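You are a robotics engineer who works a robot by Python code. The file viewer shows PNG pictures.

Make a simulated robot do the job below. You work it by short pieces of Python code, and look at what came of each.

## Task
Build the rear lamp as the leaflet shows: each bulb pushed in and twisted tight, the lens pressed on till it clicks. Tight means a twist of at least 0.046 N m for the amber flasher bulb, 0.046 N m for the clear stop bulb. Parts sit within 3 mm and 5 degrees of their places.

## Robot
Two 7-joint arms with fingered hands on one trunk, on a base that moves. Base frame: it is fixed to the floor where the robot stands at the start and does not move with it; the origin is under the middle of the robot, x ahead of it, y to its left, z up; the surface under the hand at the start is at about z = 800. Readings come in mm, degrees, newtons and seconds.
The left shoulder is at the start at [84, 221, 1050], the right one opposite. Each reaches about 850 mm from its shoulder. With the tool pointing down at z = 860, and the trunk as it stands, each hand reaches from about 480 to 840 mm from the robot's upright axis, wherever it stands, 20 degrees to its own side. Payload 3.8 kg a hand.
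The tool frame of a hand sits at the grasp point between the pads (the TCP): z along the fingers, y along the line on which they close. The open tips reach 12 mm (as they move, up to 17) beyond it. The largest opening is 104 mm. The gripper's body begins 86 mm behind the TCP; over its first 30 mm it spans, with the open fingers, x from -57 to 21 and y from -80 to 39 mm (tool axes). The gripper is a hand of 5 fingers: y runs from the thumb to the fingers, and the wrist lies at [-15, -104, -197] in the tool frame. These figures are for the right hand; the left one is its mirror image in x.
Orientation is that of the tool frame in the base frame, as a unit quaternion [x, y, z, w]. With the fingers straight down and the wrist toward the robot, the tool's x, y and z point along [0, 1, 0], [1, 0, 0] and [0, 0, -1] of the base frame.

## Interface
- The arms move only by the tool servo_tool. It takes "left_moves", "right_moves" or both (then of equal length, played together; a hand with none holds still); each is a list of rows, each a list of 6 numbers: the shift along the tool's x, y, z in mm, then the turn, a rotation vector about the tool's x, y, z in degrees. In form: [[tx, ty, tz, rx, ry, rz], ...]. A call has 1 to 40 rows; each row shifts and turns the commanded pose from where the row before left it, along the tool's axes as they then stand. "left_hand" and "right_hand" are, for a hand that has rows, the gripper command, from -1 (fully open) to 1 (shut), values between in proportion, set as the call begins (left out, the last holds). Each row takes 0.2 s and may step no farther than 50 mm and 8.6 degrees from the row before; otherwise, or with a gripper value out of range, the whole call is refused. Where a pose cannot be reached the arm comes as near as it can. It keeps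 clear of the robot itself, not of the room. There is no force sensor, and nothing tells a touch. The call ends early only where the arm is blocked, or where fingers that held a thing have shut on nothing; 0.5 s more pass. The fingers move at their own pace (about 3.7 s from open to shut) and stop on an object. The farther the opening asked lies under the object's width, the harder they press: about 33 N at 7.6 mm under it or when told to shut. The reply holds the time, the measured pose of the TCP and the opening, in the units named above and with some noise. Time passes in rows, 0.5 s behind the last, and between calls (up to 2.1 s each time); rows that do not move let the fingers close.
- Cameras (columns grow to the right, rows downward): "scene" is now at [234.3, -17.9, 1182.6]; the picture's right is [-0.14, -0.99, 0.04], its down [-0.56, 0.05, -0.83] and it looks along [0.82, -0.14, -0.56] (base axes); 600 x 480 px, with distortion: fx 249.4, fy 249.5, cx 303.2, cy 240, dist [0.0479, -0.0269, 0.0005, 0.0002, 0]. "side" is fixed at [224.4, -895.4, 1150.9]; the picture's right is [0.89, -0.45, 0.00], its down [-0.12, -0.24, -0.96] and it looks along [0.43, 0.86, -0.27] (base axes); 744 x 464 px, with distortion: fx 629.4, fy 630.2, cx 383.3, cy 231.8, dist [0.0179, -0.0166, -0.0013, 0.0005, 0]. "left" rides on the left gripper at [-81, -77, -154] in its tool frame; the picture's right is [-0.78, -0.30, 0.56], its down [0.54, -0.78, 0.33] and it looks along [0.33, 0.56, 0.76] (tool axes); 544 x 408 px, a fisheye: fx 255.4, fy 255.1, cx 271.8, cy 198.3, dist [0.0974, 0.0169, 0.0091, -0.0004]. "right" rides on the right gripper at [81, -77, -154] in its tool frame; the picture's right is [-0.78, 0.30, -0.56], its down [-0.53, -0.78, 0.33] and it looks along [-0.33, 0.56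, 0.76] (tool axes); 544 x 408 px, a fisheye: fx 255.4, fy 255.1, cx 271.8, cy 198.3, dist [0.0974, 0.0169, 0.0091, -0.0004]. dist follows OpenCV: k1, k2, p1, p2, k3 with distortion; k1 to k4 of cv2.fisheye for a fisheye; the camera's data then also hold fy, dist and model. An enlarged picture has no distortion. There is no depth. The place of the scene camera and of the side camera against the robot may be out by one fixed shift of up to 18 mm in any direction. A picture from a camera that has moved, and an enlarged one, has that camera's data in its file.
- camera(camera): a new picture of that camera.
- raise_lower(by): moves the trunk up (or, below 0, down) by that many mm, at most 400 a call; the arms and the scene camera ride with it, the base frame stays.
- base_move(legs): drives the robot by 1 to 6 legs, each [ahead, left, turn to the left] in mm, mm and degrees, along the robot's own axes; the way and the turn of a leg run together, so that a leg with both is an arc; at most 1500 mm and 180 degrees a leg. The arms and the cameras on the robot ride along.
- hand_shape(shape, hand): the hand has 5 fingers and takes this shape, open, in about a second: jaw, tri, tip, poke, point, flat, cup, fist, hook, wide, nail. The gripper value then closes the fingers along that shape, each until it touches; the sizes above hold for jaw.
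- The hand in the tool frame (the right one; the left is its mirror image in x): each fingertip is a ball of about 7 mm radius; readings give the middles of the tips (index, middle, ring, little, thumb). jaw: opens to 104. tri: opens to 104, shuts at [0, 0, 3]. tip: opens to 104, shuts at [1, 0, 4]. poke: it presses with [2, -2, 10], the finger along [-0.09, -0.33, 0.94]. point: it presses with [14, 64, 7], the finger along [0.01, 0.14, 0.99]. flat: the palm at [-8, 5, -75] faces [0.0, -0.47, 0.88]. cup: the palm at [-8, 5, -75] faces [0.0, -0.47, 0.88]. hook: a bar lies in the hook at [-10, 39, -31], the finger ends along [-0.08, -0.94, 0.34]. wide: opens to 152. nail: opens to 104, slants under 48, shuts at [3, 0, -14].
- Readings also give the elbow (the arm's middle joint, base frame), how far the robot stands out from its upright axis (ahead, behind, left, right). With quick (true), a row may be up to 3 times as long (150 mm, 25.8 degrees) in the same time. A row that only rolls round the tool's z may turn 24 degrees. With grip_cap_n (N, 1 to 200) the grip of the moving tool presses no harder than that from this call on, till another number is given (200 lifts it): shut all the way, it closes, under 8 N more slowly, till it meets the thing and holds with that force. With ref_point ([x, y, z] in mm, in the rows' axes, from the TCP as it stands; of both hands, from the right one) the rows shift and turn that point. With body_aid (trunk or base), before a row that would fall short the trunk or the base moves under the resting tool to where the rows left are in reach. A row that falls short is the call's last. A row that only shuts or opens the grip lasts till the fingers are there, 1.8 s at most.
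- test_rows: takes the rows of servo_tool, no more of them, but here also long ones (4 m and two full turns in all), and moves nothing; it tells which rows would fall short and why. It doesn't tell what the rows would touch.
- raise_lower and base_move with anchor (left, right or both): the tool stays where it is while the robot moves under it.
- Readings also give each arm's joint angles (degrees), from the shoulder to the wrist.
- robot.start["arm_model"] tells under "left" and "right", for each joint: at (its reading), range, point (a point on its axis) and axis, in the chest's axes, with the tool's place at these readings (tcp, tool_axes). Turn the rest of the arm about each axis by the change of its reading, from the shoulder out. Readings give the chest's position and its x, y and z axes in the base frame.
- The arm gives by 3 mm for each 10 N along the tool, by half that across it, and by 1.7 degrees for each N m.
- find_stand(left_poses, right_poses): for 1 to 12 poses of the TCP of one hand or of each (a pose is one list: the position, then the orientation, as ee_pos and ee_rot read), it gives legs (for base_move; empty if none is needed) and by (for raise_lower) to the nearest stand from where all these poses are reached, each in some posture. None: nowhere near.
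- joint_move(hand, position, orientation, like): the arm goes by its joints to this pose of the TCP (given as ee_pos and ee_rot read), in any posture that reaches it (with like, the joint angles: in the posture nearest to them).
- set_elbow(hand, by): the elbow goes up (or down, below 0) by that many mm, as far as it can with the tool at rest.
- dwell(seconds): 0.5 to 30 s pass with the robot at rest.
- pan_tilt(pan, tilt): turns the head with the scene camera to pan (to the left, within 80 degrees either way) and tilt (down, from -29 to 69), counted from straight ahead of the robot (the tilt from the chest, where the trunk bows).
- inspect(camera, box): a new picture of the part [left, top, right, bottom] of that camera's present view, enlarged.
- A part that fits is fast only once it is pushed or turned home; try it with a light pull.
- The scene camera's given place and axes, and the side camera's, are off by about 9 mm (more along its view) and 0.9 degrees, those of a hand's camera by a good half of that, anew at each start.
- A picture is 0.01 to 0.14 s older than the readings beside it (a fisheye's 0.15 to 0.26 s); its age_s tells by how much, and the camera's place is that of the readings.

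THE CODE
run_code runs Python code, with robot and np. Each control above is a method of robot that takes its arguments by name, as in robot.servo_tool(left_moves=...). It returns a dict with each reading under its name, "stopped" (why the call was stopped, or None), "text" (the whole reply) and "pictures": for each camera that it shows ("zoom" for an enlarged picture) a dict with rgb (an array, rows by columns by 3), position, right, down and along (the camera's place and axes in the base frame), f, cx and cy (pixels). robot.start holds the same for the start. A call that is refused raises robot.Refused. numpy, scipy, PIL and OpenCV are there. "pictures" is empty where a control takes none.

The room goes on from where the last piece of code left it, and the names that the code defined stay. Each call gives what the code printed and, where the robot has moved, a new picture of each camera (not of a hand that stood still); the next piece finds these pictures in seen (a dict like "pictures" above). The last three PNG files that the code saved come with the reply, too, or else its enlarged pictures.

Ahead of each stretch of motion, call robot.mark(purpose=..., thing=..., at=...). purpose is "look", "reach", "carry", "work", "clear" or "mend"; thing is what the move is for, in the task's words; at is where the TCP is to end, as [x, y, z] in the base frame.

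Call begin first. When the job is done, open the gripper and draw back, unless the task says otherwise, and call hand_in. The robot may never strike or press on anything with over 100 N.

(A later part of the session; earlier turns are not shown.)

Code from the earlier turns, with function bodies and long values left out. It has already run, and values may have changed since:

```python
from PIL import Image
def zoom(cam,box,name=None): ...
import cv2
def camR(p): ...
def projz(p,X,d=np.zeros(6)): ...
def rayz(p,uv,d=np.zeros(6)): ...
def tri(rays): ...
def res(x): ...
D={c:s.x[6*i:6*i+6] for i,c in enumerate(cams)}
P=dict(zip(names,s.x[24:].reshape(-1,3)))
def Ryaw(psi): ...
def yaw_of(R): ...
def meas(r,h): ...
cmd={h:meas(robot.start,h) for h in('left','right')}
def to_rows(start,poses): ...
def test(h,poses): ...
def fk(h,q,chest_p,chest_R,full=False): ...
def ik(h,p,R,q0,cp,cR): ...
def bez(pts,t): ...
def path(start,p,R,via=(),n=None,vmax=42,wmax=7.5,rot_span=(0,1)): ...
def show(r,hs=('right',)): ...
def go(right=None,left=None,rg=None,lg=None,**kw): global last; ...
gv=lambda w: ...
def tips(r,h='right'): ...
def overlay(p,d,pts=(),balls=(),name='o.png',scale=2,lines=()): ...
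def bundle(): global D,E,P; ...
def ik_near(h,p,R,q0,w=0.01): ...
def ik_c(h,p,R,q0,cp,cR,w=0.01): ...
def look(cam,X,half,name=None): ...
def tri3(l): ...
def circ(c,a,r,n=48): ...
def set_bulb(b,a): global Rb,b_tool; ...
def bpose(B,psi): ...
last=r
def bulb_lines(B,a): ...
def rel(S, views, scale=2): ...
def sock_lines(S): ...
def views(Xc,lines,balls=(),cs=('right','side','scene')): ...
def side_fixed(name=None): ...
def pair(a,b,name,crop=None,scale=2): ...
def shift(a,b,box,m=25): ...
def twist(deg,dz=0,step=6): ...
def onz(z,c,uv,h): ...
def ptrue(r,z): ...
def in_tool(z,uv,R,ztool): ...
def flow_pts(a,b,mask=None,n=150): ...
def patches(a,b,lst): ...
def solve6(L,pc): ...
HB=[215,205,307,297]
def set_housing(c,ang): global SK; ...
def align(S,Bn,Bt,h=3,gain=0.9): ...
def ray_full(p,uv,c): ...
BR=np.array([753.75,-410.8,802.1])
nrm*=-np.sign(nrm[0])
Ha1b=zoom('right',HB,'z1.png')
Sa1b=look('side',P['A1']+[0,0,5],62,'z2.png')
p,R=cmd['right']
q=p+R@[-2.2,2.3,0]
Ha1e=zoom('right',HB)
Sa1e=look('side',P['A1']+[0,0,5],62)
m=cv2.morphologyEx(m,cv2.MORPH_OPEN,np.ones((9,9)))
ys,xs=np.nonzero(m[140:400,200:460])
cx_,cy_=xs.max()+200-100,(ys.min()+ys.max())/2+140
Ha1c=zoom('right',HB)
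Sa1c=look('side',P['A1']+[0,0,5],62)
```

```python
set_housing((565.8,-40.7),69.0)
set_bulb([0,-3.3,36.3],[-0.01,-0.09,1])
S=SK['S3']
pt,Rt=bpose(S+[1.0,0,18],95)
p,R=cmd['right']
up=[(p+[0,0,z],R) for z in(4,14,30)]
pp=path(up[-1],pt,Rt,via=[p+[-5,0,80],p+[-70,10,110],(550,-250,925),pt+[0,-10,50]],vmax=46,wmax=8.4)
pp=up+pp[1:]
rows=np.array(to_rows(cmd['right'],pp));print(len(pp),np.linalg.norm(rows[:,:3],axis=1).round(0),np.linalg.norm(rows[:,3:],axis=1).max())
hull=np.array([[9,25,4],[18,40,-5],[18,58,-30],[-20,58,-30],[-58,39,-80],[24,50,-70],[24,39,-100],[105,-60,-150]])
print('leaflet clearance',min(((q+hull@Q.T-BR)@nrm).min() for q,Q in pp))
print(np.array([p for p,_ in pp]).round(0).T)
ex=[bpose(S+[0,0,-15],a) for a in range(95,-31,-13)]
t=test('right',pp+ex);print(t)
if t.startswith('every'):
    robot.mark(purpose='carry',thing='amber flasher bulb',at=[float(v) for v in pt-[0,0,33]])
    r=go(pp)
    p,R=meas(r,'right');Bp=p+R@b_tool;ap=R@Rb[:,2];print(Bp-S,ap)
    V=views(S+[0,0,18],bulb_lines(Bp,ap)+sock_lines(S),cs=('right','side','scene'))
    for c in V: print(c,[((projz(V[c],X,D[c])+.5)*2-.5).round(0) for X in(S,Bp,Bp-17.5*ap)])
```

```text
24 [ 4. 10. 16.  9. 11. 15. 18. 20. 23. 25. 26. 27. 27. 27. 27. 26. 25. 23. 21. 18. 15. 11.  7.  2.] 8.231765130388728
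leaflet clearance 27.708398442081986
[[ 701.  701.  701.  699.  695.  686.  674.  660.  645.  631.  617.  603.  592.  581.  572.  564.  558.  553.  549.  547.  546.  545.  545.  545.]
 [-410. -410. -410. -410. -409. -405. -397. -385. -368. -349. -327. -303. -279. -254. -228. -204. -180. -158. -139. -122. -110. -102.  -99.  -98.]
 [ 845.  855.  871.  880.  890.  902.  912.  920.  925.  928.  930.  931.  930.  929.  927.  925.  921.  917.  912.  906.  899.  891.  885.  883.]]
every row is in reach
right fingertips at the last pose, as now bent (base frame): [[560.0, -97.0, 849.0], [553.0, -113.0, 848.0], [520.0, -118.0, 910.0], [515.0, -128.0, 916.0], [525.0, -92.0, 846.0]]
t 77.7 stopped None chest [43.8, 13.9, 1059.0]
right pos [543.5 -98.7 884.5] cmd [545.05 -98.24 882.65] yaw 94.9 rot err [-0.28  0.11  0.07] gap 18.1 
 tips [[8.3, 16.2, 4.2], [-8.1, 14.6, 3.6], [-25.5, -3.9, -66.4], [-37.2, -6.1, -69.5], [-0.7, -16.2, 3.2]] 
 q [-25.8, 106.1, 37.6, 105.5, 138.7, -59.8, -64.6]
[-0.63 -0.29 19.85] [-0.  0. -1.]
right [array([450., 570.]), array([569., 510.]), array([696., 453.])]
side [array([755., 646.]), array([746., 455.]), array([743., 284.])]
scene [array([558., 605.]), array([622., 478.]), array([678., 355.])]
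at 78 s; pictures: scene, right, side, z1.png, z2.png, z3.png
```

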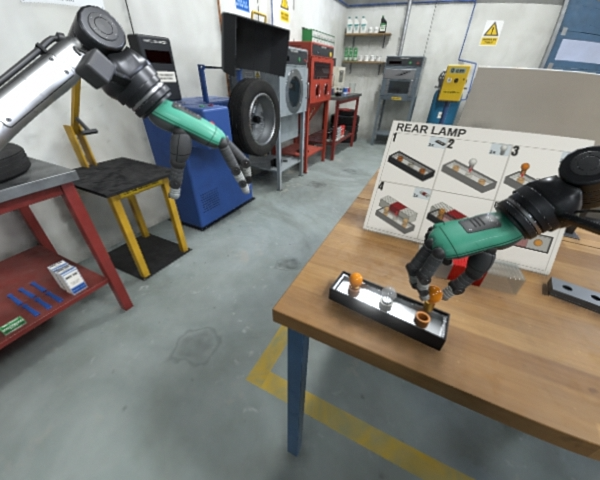

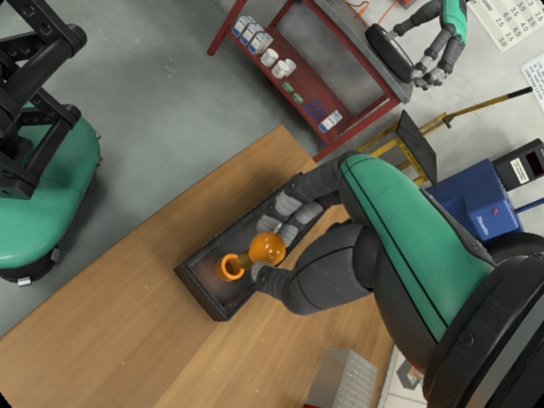

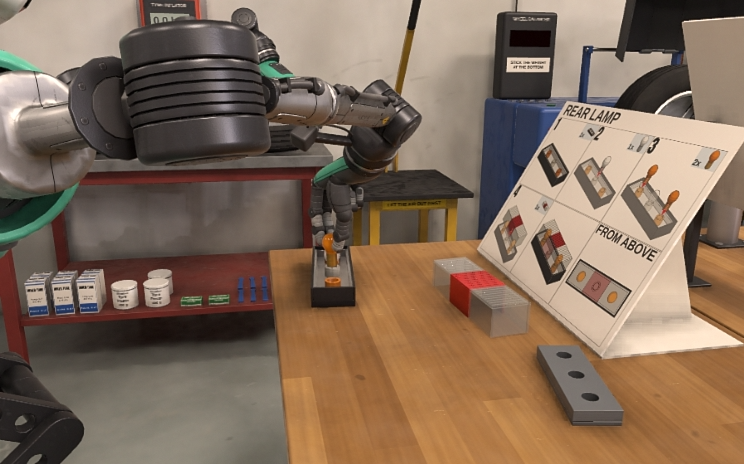

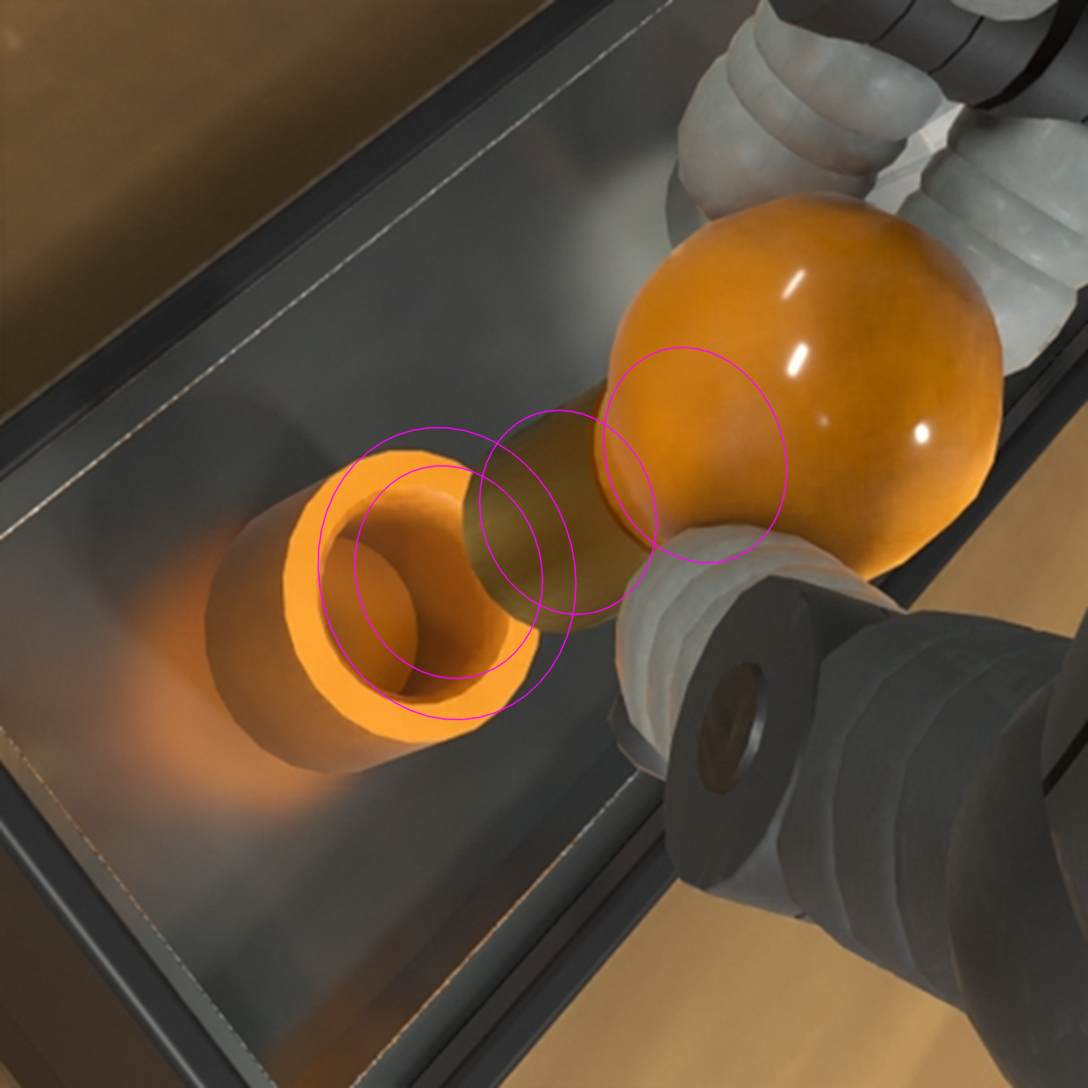

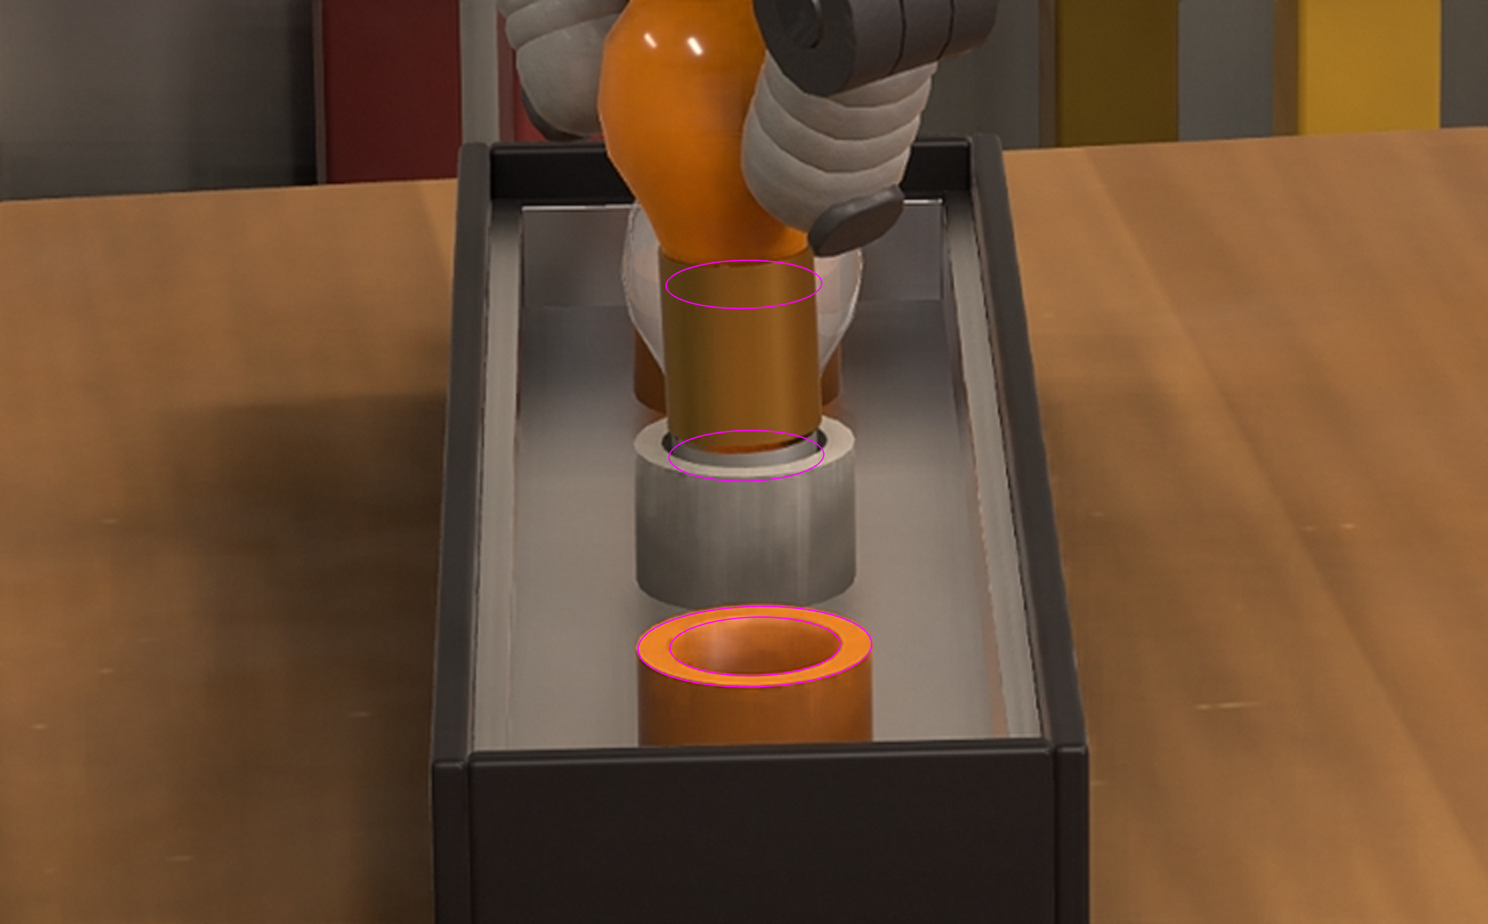

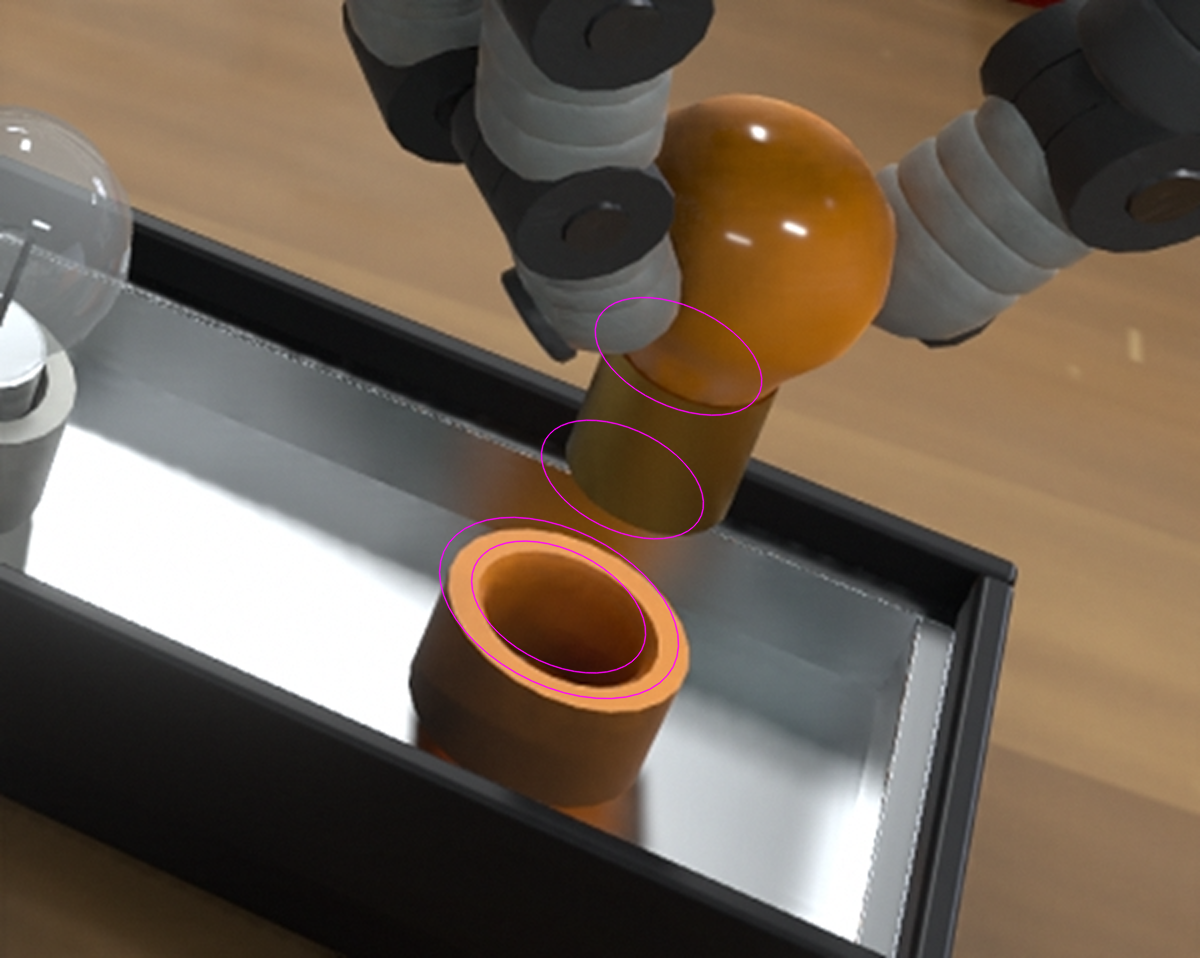

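```python
Bn=rel(S,[(V['right'],'right',(414,593),(552,528)),(V['side'],'side',(755,646),(744,423)),(V['scene'],'scene',(567,618),(646,474))])
Bt=rel(S,[(V['right'],'right',(414,593),(686,456)),(V['side'],'side',(755,646),(736,242)),(V['scene'],'scene',(567,618),(697,348))])
pt,Rt=align(S,Bn,Bt)
r=go(path(cmd['right'],pt,Rt,n=4))
Bp=S+[0,0,3];ap=np.array([0,0,-1.])
V=views(S+[0,0,12],bulb_lines(Bp,ap)+sock_lines(S),cs=('right','side','scene'))
for c in V: print(c,[((projz(V[c],X,D[c])+.5)*2-.5).round(0) for X in(S,Bp,Bp-17.5*ap)])
print('axis in tool',Rt.T@ap*100)
```

```text
rel [-0.92 -0.77 23.16] res [-0.75 -0.87  0.47  0.99  0.4  -1.58]
  rel [-1.23 -0.14 41.26] res [-0.47 -1.02  0.09  1.86  0.75 -2.19]
lean fix [1.79 0.88 0.  ]
t 78.8 stopped None chest [43.8, 13.8, 1059.0]
right pos [543.7 -98.7 863.7] cmd [546.53 -98.61 862.46] yaw 94.8 rot err [-0.05 -0.12  0.14] gap 18.1 
 tips [[8.3, 16.2, 4.2], [-8.1, 14.6, 3.6], [-25.5, -3.9, -66.4], [-37.2, -6.1, -69.5], [-0.7, -16.2, 3.2]] 
 q [-29.0, 105.9, 37.3, 104.6, 140.6, -57.8, -68.0]
right [array([473., 575.]), array([493., 564.]), array([623., 495.])]
side [array([754., 587.]), array([754., 558.]), array([751., 388.])]
scene [array([575., 562.]), array([584., 543.]), array([636., 427.])]
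axis in tool [ -2.25 -12.19  99.23]
at 79 s; pictures: scene, right, side, z1.png, z2.png, z3.png
```

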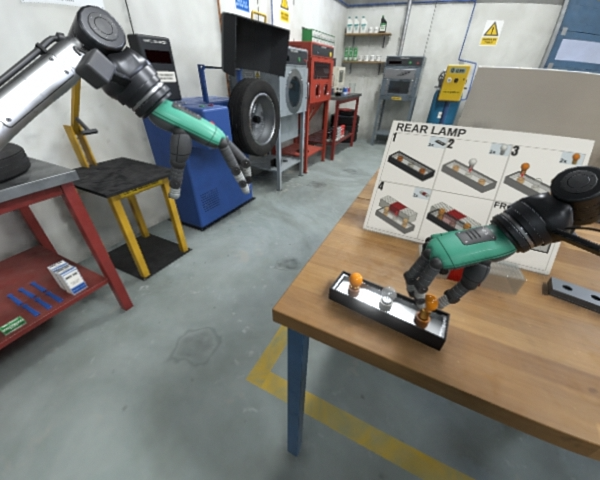

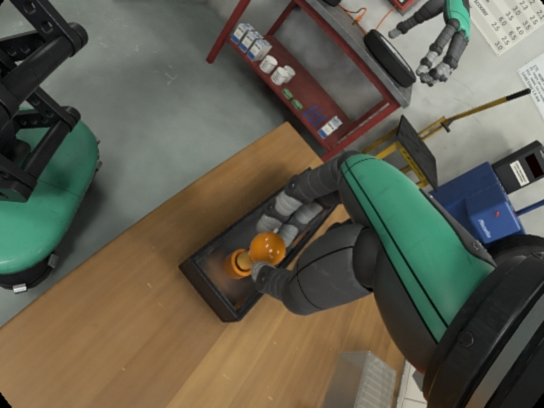

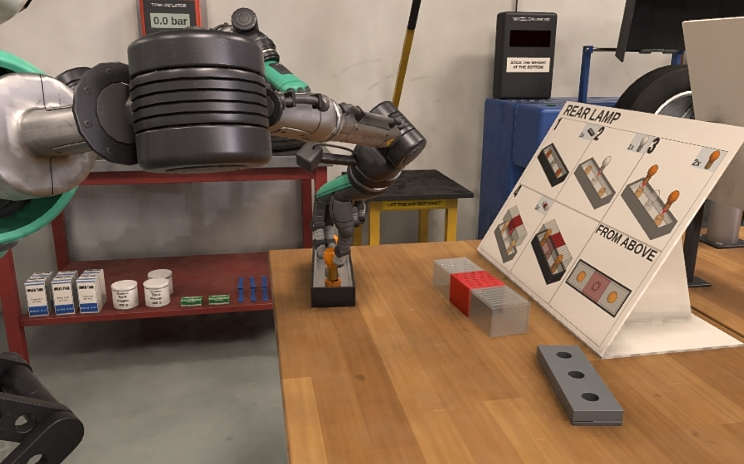

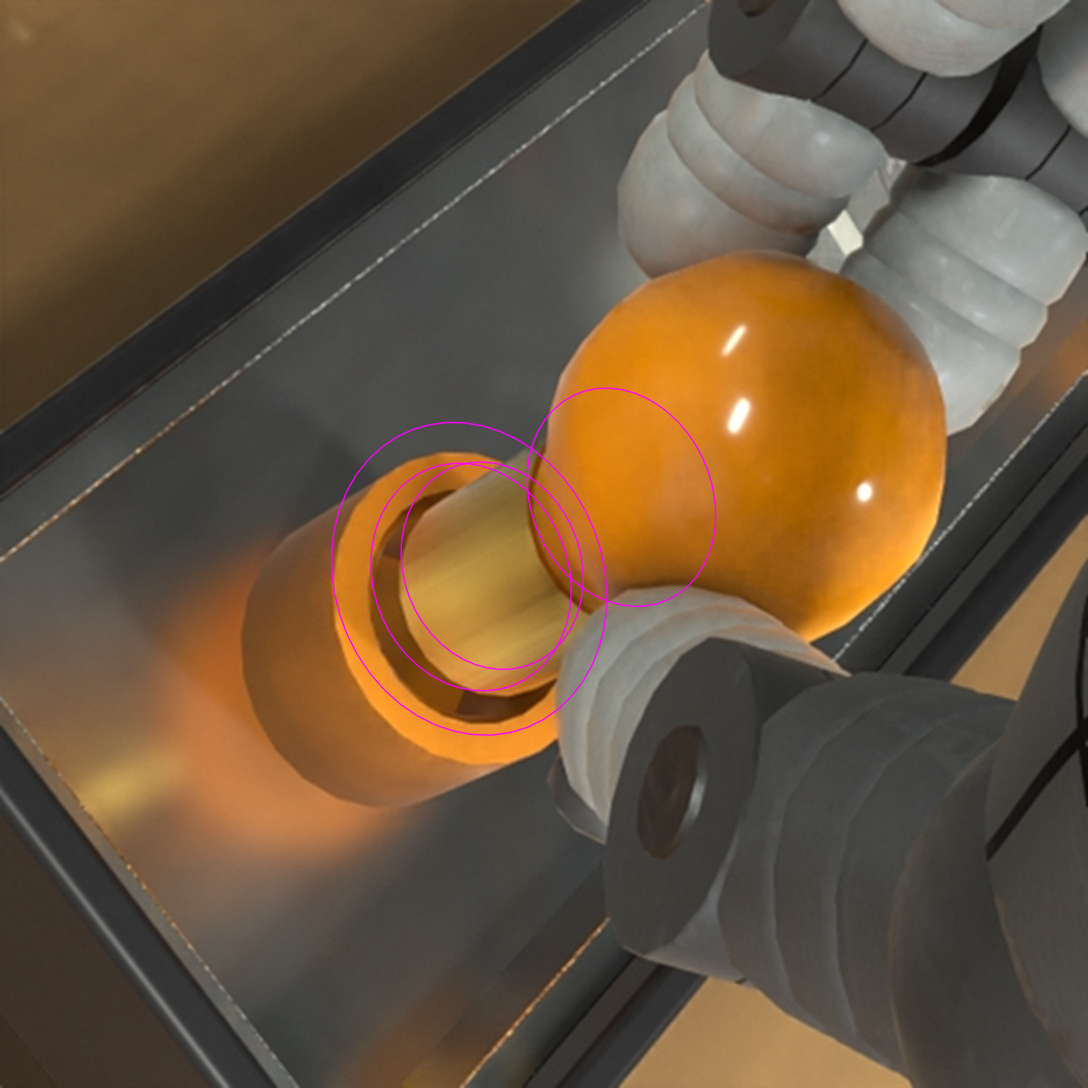

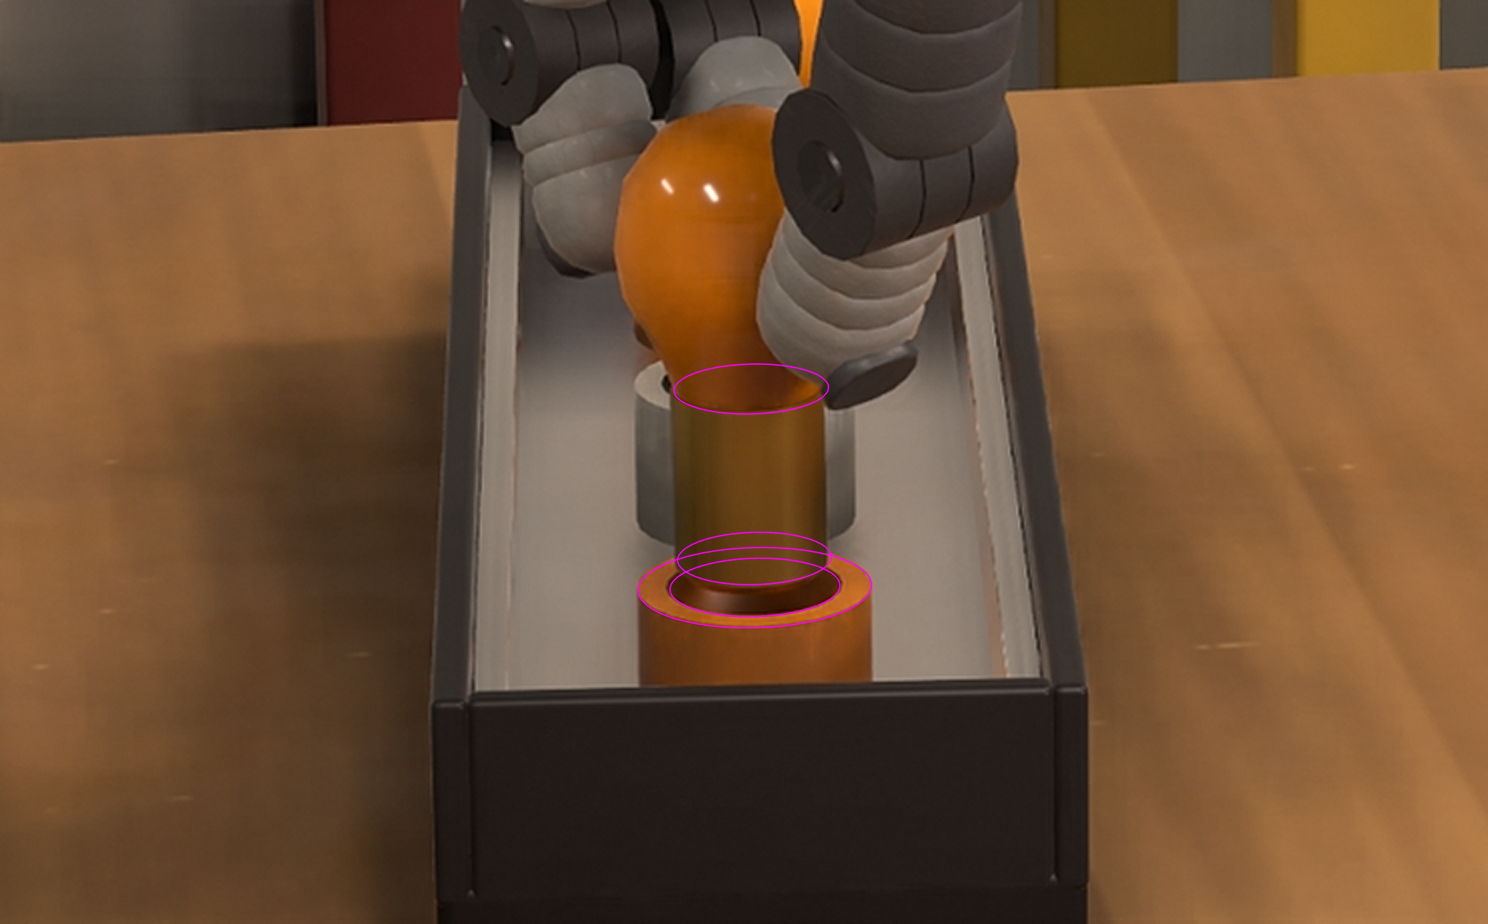

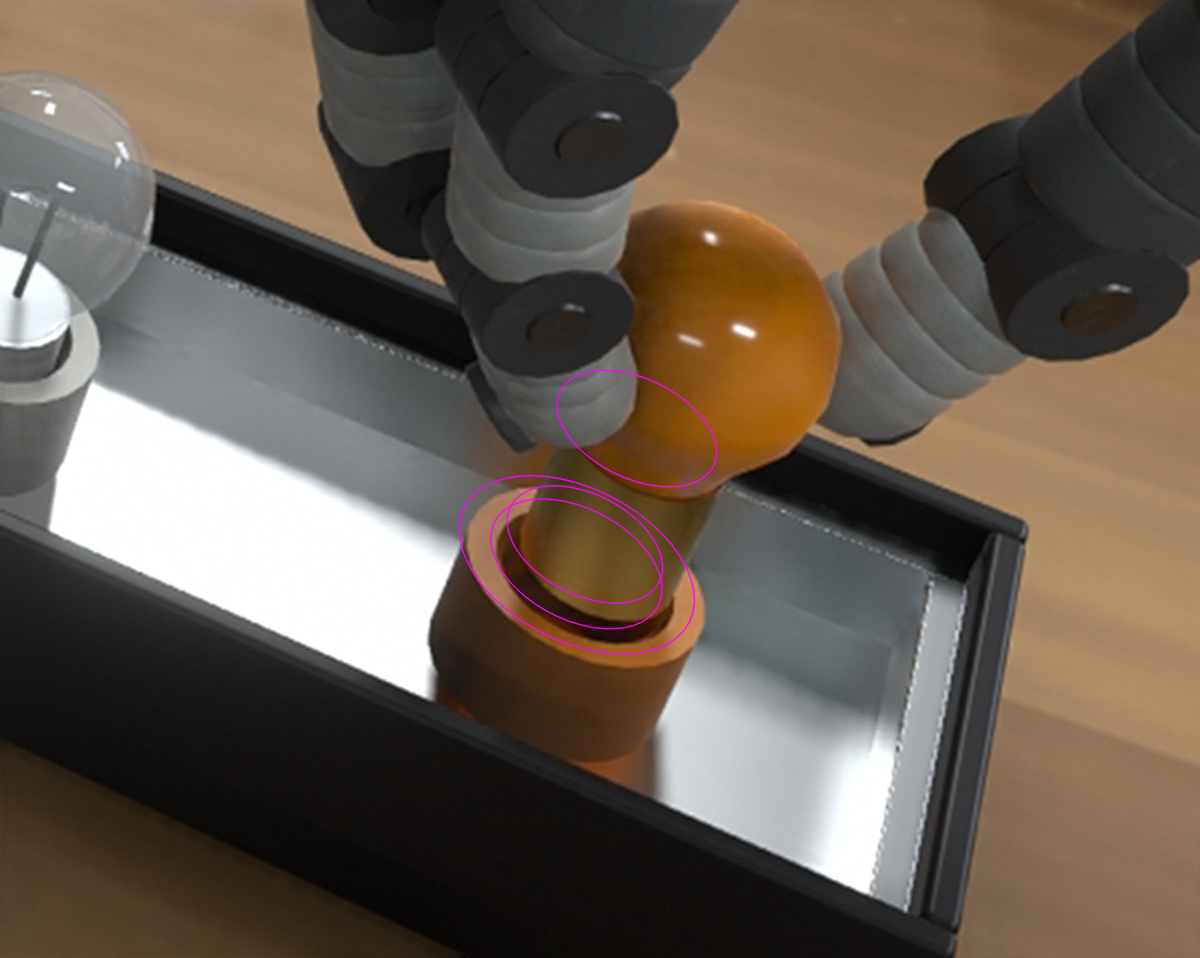

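```python
Bn=rel(S,[(V['right'],'right',(474,605),(492,589)),(V['side'],'side',(754,587),(752,560)),(V['scene'],'scene',(584,575),(599,561))])
p,R=cmd['right'];d=S-Bn;h=-d[2];q=p+[d[0],d[1],0]
dep=h+15.3
robot.mark(purpose='work',thing='amber flasher bulb',at=[float(v) for v in q-[0,0,dep]])
r=go([(q-[0,0,z],R) for z in (1.5,4.5,8.5,12.5,dep-2,dep)])
Sa=side_fixed('z1.png');Ha=zoom('right',HB,'z2.png');Ca=look('scene',SK['S2'],70,'z3.png')
```

```text
rel [-0.49 -0.2   3.18] res [-1.25  1.58 -1.21 -1.11 -1.44 -1.21]
t 80.5 stopped None chest [43.3, 13.7, 1058.2]
right pos [545.2 -98.  847. ] cmd [547.01 -98.41 843.98] yaw 94.8 rot err [-0.16 -0.24  0.14] gap 18.2 
 tips [[7.9, 15.9, 3.1], [-8.9, 13.9, 2.5], [-25.5, -3.9, -66.4], [-37.2, -6.1, -69.5], [-1.9, -16.8, 2.4]] 
 q [-31.4, 106.5, 36.9, 104.2, 141.2, -55.7, -70.3]
at 80 s; pictures: scene, right, side, z1.png, z2.png, z3.png
```

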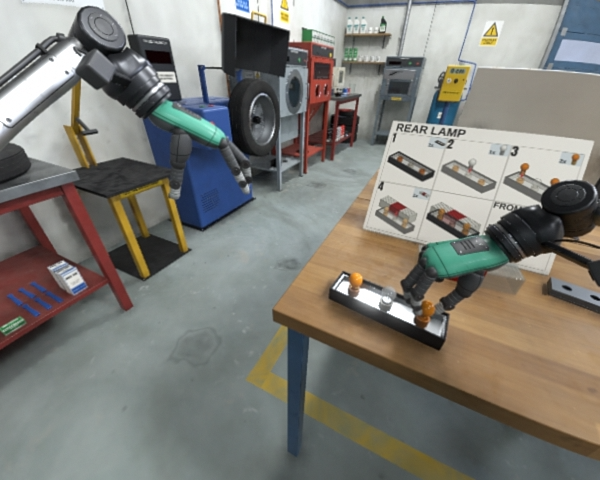

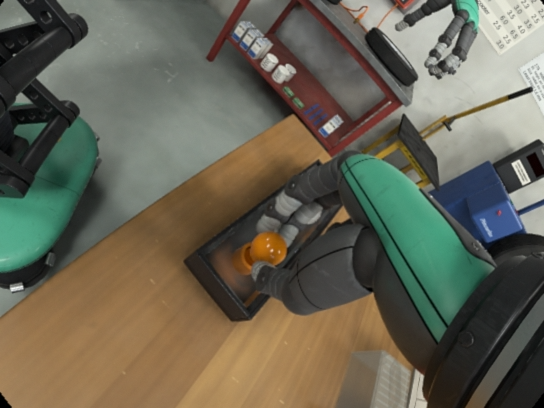

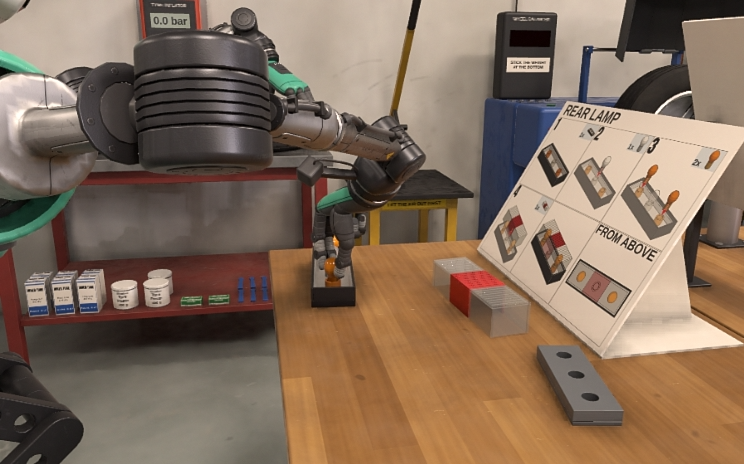

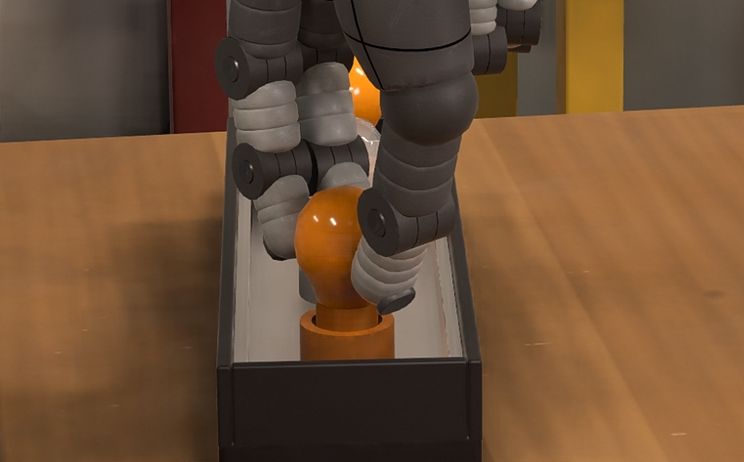

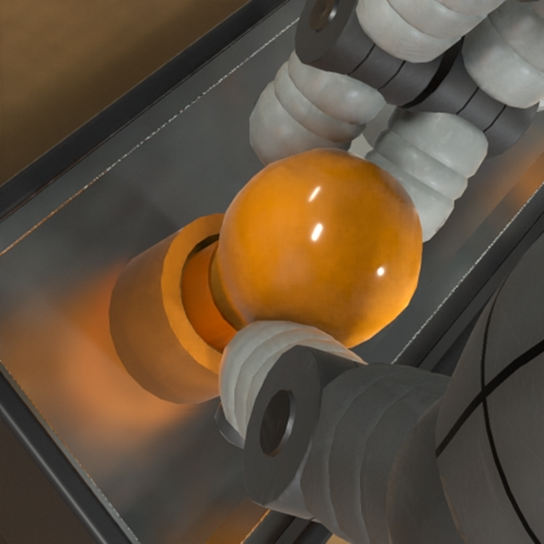

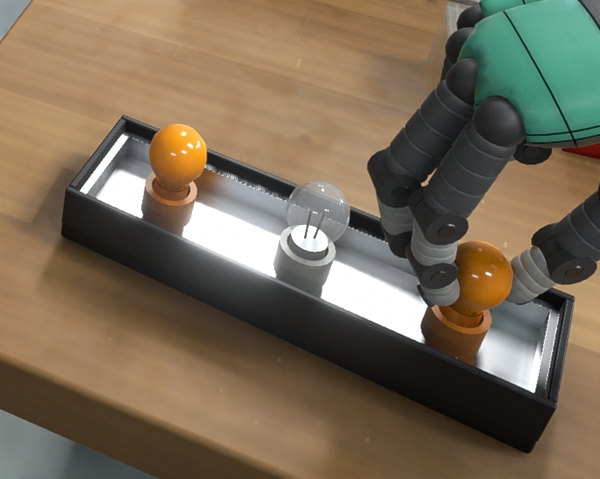

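```python
set_bulb([-0.7,-4.0,35.8],[-0.0225,-0.122,1])
tw=twist(100,dz=-1.0,step=7)
t=test('right',tw);print(t.split('\n')[0])
if t.startswith('every'):
    r=go(tw)
    Sb=side_fixed();Hb=zoom('right',HB);Cb=look('scene',SK['S2'],70,'z1.png')
    pair(Sa,Sb,'z2.png',(200,100,520,420),2.3);pair(Ha,Hb,'z3.png',None,1.4)
    print('housing end shift',shift(Sa,Sb,(210,350,490,430),60))
```

```text
every row is in reach
t 83.8 stopped None chest [43.8, 14.0, 1058.7]
right pos [545.5 -99.1 843.3] cmd [546.46 -98.1  842.98] yaw -5.0 rot err [-0.23  0.33 -0.13] gap 17.5 
 tips [[9.0, 13.7, 3.8], [-9.5, 13.0, 3.0], [-25.5, -3.9, -66.4], [-37.2, -6.1, -69.5], [-0.9, -16.0, 2.3]] 
 q [-26.0, 110.6, 34.0, 138.1, 47.4, -71.7, 98.7]
housing end shift [-14.49  -2.42   0.81]
at 84 s; pictures: scene, right, side, z1.png, z2.png, z3.png
```

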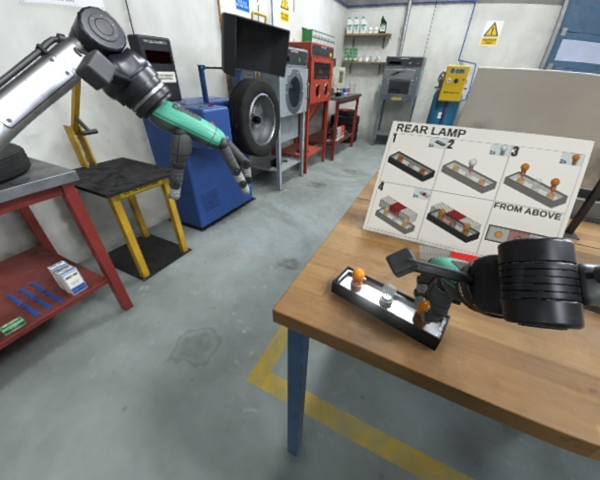

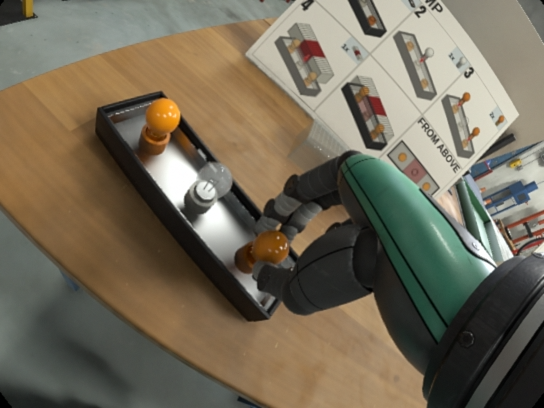

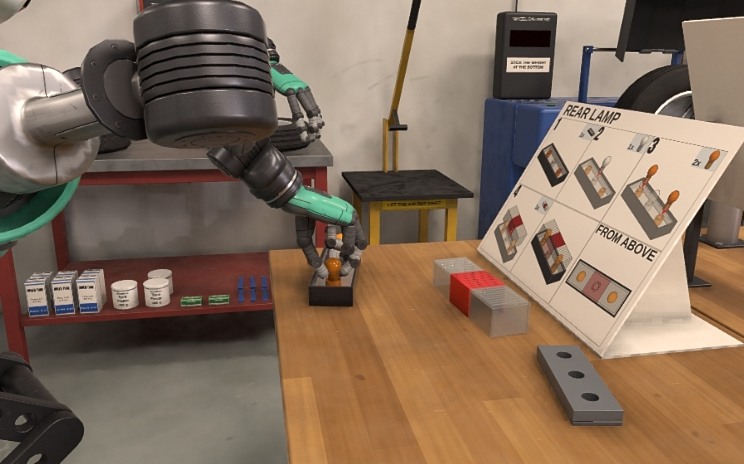

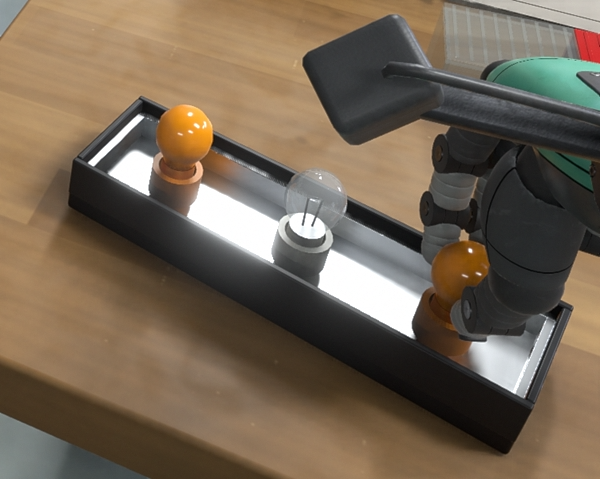

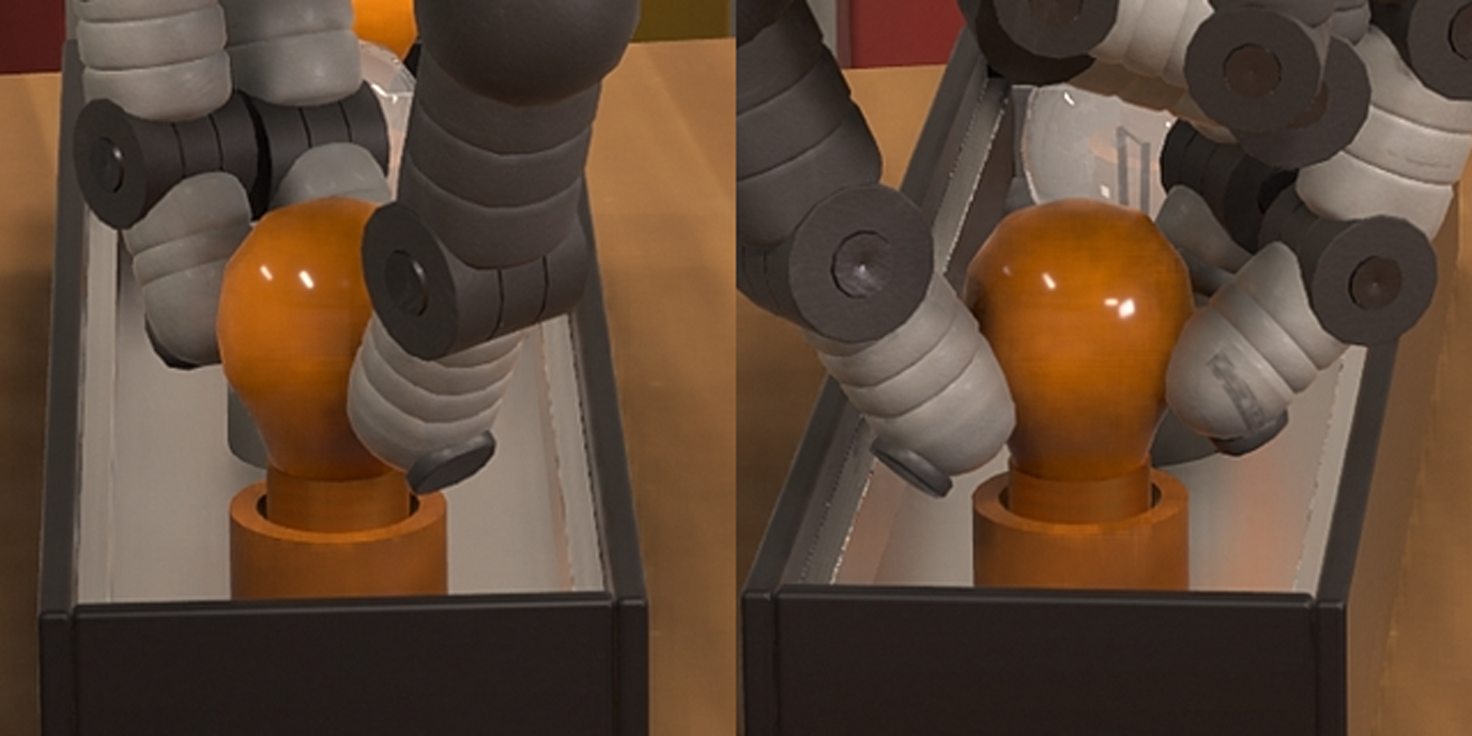

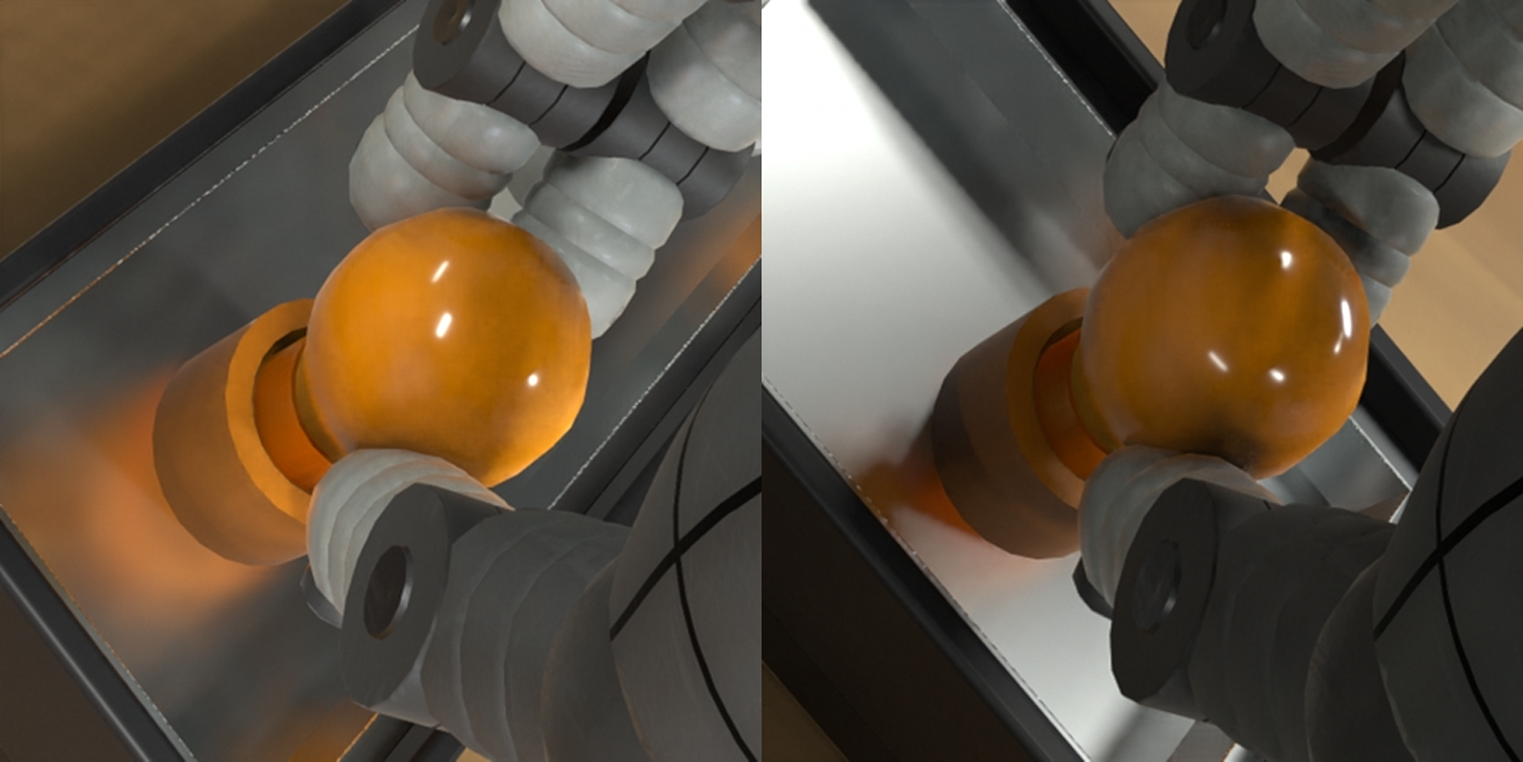

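```python
boxes4=[[0,0,92,92],[100,0,192,92],[190,0,282,92],[20,240,112,332],[452,140,544,232],[452,180,544,272],[0,95,92,187],[170,300,262,392],[170,50,262,142],[270,316,362,408]]
pre4=[zoom('right',b) for b in boxes4];st_pre=last
robot.mark(purpose='clear',thing='amber flasher bulb',at=[float(v) for v in cmd['right'][0]])
r=go([cmd['right']],rg=gv(31))
post4=[zoom('right',b) for b in boxes4]
Sd=side_fixed('z2.png');print('housing end shift',shift(Sb,Sd,(200,350,480,430),60))
Image.fromarray(np.vstack([np.hstack([cv2.resize(z['rgb'],(272,272)) for z in post4[i:i+5]]) for i in(0,5)])).save('z1.png')
Hd=zoom('right',HB,'z3.png')
```

```text
t 85.3 stopped None chest [43.6, 13.6, 1058.7]
right pos [546.1 -98.  845.7] cmd [546.46 -98.1  842.98] yaw -4.8 rot err [-0.31  0.26 -0.3 ] gap 32.9 
 tips [[7.9, 23.6, 3.9], [-8.0, 22.0, 3.5], [-24.7, -6.3, -56.9], [-36.7, -7.5, -63.2], [-0.3, -23.3, 1.5]] 
 q [-25.9, 110.6, 34.0, 138.1, 47.4, -71.7, 98.5]
housing end shift [0.79 1.04 0.99]
at 85 s; pictures: scene, right, side, z2.png, z1.png, z3.png
```

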